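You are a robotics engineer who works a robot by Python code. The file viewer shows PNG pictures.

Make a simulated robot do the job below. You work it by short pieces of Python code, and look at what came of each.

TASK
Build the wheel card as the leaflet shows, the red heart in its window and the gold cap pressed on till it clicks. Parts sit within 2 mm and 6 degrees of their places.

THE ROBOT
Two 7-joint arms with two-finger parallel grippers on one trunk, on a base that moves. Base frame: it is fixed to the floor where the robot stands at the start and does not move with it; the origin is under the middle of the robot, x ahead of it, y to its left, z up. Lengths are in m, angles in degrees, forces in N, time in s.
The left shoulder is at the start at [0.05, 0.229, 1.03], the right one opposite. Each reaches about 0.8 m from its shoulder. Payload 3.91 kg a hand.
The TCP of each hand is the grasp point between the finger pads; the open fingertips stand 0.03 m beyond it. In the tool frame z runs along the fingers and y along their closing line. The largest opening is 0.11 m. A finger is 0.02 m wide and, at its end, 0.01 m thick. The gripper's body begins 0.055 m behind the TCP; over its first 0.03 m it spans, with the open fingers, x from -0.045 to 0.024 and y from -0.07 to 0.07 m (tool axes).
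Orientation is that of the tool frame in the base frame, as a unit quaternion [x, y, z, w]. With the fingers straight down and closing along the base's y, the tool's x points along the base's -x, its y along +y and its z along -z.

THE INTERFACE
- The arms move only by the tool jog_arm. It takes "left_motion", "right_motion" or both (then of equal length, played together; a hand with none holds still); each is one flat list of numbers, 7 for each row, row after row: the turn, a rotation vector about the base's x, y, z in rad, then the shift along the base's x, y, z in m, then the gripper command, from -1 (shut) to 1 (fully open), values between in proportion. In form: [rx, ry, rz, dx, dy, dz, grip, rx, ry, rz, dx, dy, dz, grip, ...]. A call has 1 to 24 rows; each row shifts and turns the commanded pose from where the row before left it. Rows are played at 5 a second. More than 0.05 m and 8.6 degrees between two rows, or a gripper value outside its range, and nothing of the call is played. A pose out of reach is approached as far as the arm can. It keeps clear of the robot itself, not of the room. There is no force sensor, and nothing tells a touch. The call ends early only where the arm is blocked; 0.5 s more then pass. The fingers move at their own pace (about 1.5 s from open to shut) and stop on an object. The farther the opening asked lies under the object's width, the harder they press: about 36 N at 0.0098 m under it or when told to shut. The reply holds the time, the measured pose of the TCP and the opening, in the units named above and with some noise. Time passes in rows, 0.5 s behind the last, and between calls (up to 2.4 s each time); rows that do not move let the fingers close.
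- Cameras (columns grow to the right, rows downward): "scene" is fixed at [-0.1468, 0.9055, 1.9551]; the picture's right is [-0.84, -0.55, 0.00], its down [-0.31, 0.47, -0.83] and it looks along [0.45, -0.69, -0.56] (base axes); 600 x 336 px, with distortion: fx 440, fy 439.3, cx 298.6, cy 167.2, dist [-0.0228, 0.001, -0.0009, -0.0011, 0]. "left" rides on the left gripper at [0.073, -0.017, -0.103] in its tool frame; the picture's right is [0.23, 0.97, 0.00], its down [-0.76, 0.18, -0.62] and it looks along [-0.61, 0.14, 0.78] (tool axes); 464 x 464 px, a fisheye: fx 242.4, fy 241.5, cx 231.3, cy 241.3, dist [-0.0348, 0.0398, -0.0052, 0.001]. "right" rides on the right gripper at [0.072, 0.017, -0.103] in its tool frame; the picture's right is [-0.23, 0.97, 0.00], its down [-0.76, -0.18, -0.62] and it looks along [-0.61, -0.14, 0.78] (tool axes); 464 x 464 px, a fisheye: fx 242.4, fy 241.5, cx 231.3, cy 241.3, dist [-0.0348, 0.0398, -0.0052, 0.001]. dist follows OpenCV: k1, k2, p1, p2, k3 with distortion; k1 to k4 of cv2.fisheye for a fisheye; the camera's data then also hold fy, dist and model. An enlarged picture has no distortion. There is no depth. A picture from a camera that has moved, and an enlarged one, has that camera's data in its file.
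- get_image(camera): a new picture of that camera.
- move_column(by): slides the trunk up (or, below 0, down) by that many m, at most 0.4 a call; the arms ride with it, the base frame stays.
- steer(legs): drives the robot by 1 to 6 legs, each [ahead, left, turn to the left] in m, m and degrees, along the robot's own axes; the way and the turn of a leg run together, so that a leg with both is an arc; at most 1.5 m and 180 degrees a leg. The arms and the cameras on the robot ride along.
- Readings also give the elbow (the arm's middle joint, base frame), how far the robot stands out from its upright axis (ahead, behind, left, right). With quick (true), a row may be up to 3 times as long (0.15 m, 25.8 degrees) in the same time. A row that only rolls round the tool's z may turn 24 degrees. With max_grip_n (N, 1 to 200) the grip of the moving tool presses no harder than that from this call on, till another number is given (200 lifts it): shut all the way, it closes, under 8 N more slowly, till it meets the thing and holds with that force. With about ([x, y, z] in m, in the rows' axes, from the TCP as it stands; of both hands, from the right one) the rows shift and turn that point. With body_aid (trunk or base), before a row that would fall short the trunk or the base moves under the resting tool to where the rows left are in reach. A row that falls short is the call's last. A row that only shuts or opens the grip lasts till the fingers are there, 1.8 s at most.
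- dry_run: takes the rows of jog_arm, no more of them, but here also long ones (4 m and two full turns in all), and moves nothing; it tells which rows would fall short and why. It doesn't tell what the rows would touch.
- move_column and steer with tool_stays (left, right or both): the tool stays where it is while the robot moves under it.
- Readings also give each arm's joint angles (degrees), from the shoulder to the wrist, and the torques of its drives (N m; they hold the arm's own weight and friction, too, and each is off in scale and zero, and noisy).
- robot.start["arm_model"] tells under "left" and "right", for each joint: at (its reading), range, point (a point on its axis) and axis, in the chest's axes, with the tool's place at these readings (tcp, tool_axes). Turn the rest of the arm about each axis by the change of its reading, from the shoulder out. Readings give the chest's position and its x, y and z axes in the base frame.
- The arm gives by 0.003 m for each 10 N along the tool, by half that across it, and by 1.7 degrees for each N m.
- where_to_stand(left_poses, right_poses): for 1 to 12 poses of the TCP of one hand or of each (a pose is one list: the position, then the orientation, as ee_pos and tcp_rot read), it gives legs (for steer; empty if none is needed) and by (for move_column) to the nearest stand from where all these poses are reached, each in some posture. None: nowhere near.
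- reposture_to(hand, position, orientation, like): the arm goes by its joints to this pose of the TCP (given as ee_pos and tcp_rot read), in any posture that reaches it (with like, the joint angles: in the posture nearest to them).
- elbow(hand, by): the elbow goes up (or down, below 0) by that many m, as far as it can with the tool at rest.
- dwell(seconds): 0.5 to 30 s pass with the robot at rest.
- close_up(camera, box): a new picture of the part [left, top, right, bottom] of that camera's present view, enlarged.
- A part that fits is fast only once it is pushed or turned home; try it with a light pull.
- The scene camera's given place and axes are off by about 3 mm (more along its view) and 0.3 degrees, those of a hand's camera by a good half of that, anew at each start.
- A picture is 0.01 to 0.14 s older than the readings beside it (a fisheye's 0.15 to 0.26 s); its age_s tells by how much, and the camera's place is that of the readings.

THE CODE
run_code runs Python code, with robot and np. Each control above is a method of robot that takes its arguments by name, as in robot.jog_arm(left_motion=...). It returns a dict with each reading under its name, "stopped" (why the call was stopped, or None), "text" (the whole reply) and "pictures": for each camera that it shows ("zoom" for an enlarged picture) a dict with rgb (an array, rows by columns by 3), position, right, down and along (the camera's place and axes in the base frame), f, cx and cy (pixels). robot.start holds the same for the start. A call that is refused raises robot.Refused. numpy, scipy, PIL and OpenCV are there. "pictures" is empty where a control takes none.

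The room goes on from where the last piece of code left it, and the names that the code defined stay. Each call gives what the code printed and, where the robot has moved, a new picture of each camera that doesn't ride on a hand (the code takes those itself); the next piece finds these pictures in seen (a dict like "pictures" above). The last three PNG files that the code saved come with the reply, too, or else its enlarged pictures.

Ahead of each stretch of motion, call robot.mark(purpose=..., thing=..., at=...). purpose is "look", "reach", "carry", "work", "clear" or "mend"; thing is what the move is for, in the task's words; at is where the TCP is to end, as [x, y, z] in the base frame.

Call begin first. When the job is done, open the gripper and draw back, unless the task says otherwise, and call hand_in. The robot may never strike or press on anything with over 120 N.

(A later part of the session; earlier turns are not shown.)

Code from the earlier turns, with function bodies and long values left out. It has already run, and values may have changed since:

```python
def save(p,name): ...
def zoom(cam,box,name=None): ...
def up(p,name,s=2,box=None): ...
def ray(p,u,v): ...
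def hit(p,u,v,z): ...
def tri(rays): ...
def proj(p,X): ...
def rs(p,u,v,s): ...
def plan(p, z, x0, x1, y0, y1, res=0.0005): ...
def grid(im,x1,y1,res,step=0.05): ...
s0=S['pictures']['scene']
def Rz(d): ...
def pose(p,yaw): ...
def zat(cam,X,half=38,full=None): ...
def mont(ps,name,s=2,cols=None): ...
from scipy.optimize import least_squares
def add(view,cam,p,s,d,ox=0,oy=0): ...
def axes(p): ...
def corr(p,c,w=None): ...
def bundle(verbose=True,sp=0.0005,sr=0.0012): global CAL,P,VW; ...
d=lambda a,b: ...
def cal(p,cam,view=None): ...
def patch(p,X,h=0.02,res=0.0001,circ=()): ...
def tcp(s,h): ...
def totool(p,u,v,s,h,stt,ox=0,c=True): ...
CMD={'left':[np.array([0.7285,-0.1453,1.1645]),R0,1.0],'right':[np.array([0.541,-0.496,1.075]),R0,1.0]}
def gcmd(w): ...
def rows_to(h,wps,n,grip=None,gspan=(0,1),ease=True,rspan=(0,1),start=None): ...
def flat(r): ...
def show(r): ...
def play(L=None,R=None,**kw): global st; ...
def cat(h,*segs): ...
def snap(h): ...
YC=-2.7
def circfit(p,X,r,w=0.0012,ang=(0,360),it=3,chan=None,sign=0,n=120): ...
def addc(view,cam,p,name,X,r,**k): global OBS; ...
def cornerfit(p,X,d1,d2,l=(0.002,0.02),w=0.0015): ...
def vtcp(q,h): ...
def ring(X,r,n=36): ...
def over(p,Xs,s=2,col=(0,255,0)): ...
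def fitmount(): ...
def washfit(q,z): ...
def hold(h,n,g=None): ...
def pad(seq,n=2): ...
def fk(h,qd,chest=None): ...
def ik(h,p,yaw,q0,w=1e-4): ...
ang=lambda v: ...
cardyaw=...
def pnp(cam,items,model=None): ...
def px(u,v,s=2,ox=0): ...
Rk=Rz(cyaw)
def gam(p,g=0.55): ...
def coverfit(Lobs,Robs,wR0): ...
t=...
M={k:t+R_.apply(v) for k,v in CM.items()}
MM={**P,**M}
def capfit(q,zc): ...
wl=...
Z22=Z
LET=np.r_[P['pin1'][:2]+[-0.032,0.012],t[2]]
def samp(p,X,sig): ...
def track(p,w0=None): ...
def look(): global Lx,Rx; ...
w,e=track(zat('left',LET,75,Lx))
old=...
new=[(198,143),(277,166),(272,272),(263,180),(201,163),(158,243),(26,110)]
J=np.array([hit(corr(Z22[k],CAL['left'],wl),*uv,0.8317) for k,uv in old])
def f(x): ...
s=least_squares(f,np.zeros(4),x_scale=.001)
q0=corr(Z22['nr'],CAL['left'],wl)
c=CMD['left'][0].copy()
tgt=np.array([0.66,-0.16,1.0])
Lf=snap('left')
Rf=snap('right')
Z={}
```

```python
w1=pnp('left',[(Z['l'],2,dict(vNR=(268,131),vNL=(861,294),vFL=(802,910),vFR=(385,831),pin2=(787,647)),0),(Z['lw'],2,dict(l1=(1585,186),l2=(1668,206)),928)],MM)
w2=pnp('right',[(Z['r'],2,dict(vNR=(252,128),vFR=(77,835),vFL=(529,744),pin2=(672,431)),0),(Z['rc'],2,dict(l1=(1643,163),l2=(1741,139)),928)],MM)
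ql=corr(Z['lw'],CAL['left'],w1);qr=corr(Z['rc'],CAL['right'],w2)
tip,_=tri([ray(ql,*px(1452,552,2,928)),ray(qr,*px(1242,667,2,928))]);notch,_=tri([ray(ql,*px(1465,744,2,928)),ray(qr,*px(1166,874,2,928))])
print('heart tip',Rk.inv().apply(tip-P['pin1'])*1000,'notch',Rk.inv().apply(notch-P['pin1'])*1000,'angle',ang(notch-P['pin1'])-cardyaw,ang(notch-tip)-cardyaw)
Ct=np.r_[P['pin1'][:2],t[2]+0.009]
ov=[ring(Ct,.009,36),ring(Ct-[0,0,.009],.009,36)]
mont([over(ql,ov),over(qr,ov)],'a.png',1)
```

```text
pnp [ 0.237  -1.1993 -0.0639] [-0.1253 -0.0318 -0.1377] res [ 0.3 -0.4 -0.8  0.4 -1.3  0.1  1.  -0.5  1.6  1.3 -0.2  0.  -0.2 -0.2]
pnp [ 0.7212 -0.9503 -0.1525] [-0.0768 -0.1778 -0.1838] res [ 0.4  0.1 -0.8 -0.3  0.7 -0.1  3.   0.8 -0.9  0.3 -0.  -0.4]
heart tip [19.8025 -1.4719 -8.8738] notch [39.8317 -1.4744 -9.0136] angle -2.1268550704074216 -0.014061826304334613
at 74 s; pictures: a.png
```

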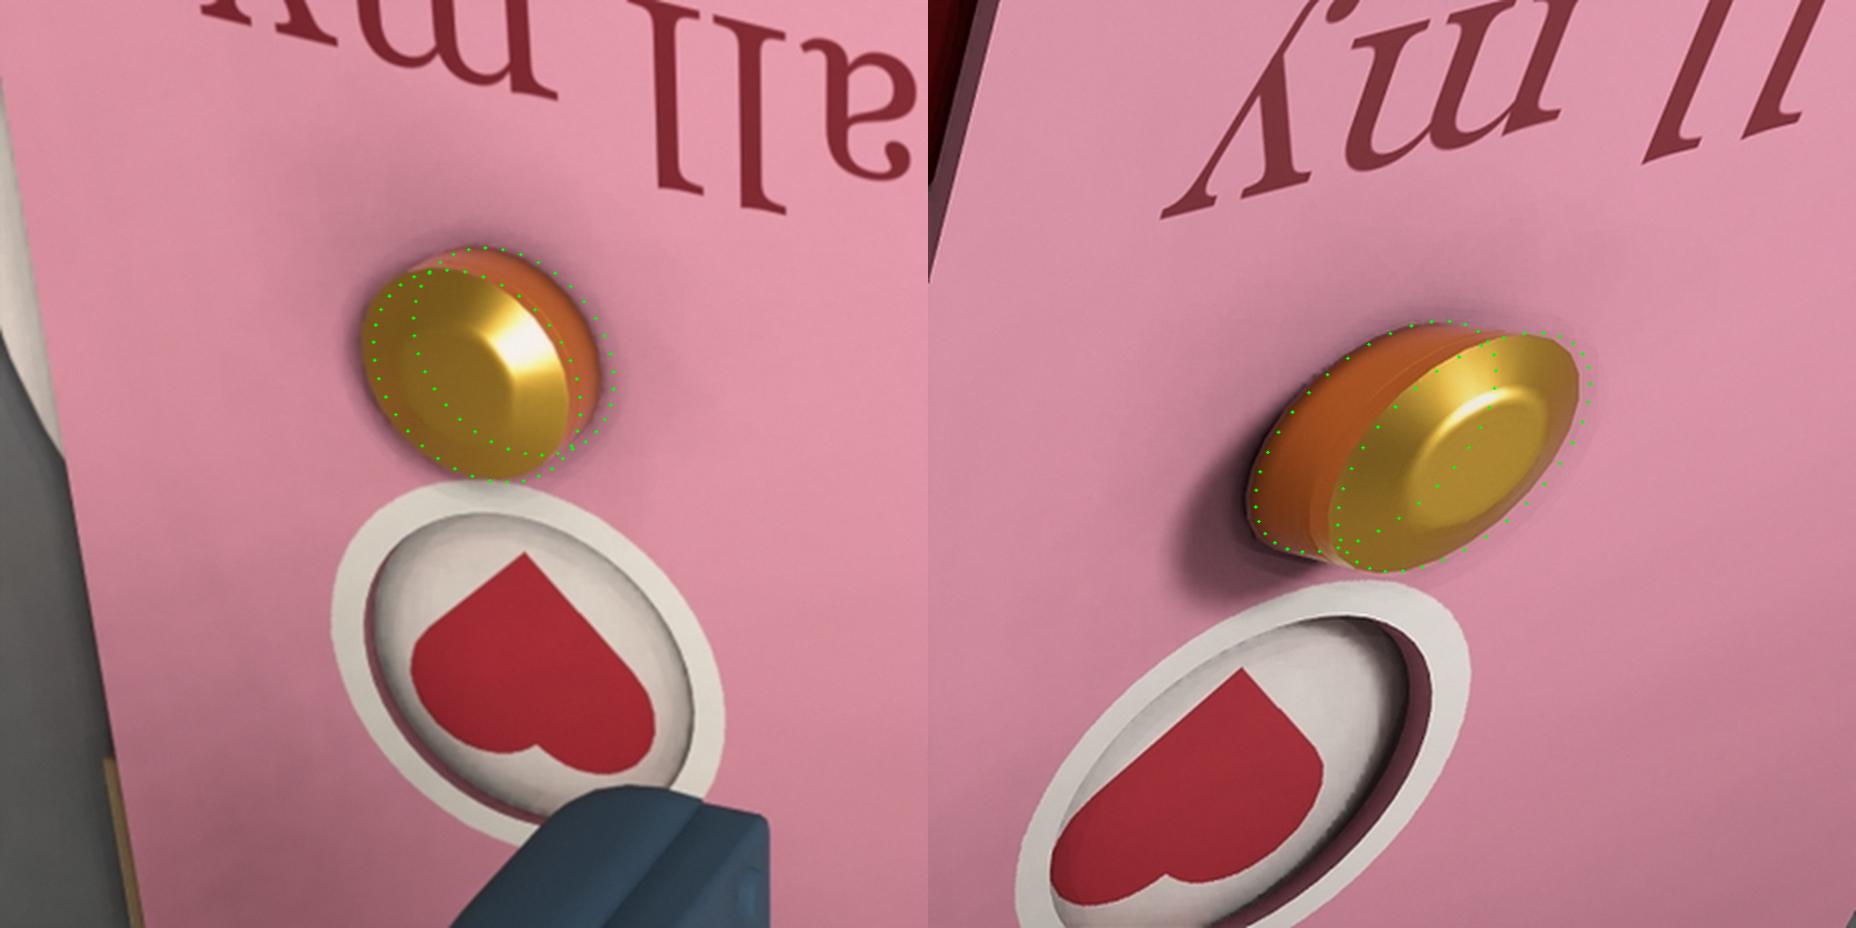

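```python
robot.mark(purpose='clear',thing='wheel card',at=list(map(float,CMD['right'][0])))
play(R=hold('right',1,1.0))
Lf=snap('left');mont([zat('left',M['h1']+[0,0.012,0],66,Lf)],'a.png')
```

```text
t 74.9 stopped None
left [ 0.6588 -0.1609  0.9987] cmd [ 0.66 -0.16  1.  ] open 0.1101 roterr [ 0.23 -0.12 -0.28] [122.1, 23.2, -102.1, 93.5, -60.9, 90.0, -115.8] [11.84, -0.69, 4.72, -2.76, 0.23, 0.08, 0.17]
right [ 0.6507 -0.4868  0.9594] cmd [ 0.65  -0.485  0.96 ] open 0.1102 roterr [ 0.11 -0.   -0.16] [118.9, 56.2, -104.0, 106.9, -71.8, 95.2, -127.6] [10.77, -3.18, 5.78, -1.87, 0.03, -0.02, -0.01]
left cam [ 0.5864 -0.1731  1.1022] in tool(meas) [ 0.0715 -0.0155 -0.1037] in tool(cmd) [ 0.0729 -0.0166 -0.1022] along [-0.6082  0.1432  0.7807]
at 75 s; pictures: scene, a.png
```

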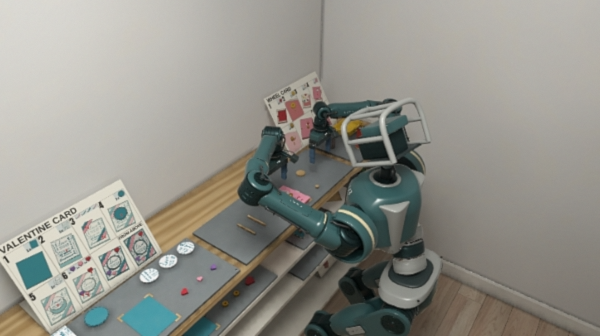

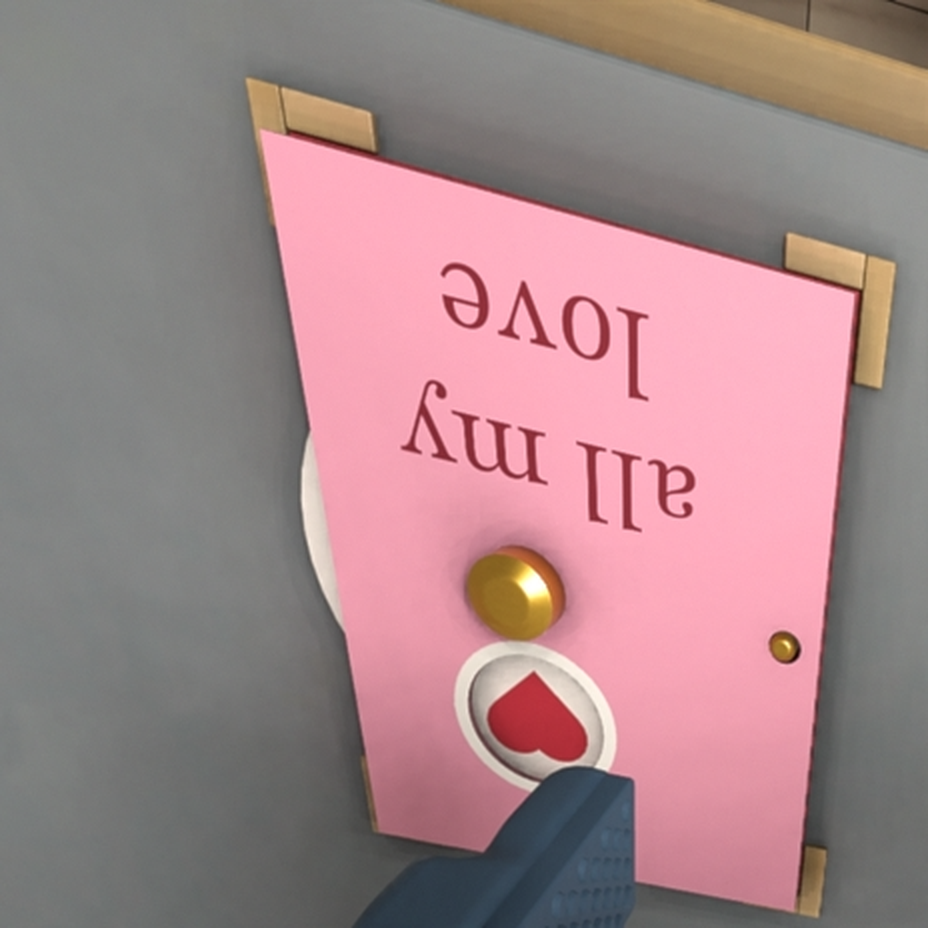

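Request:
hand_in()

```text
Handed in.
```

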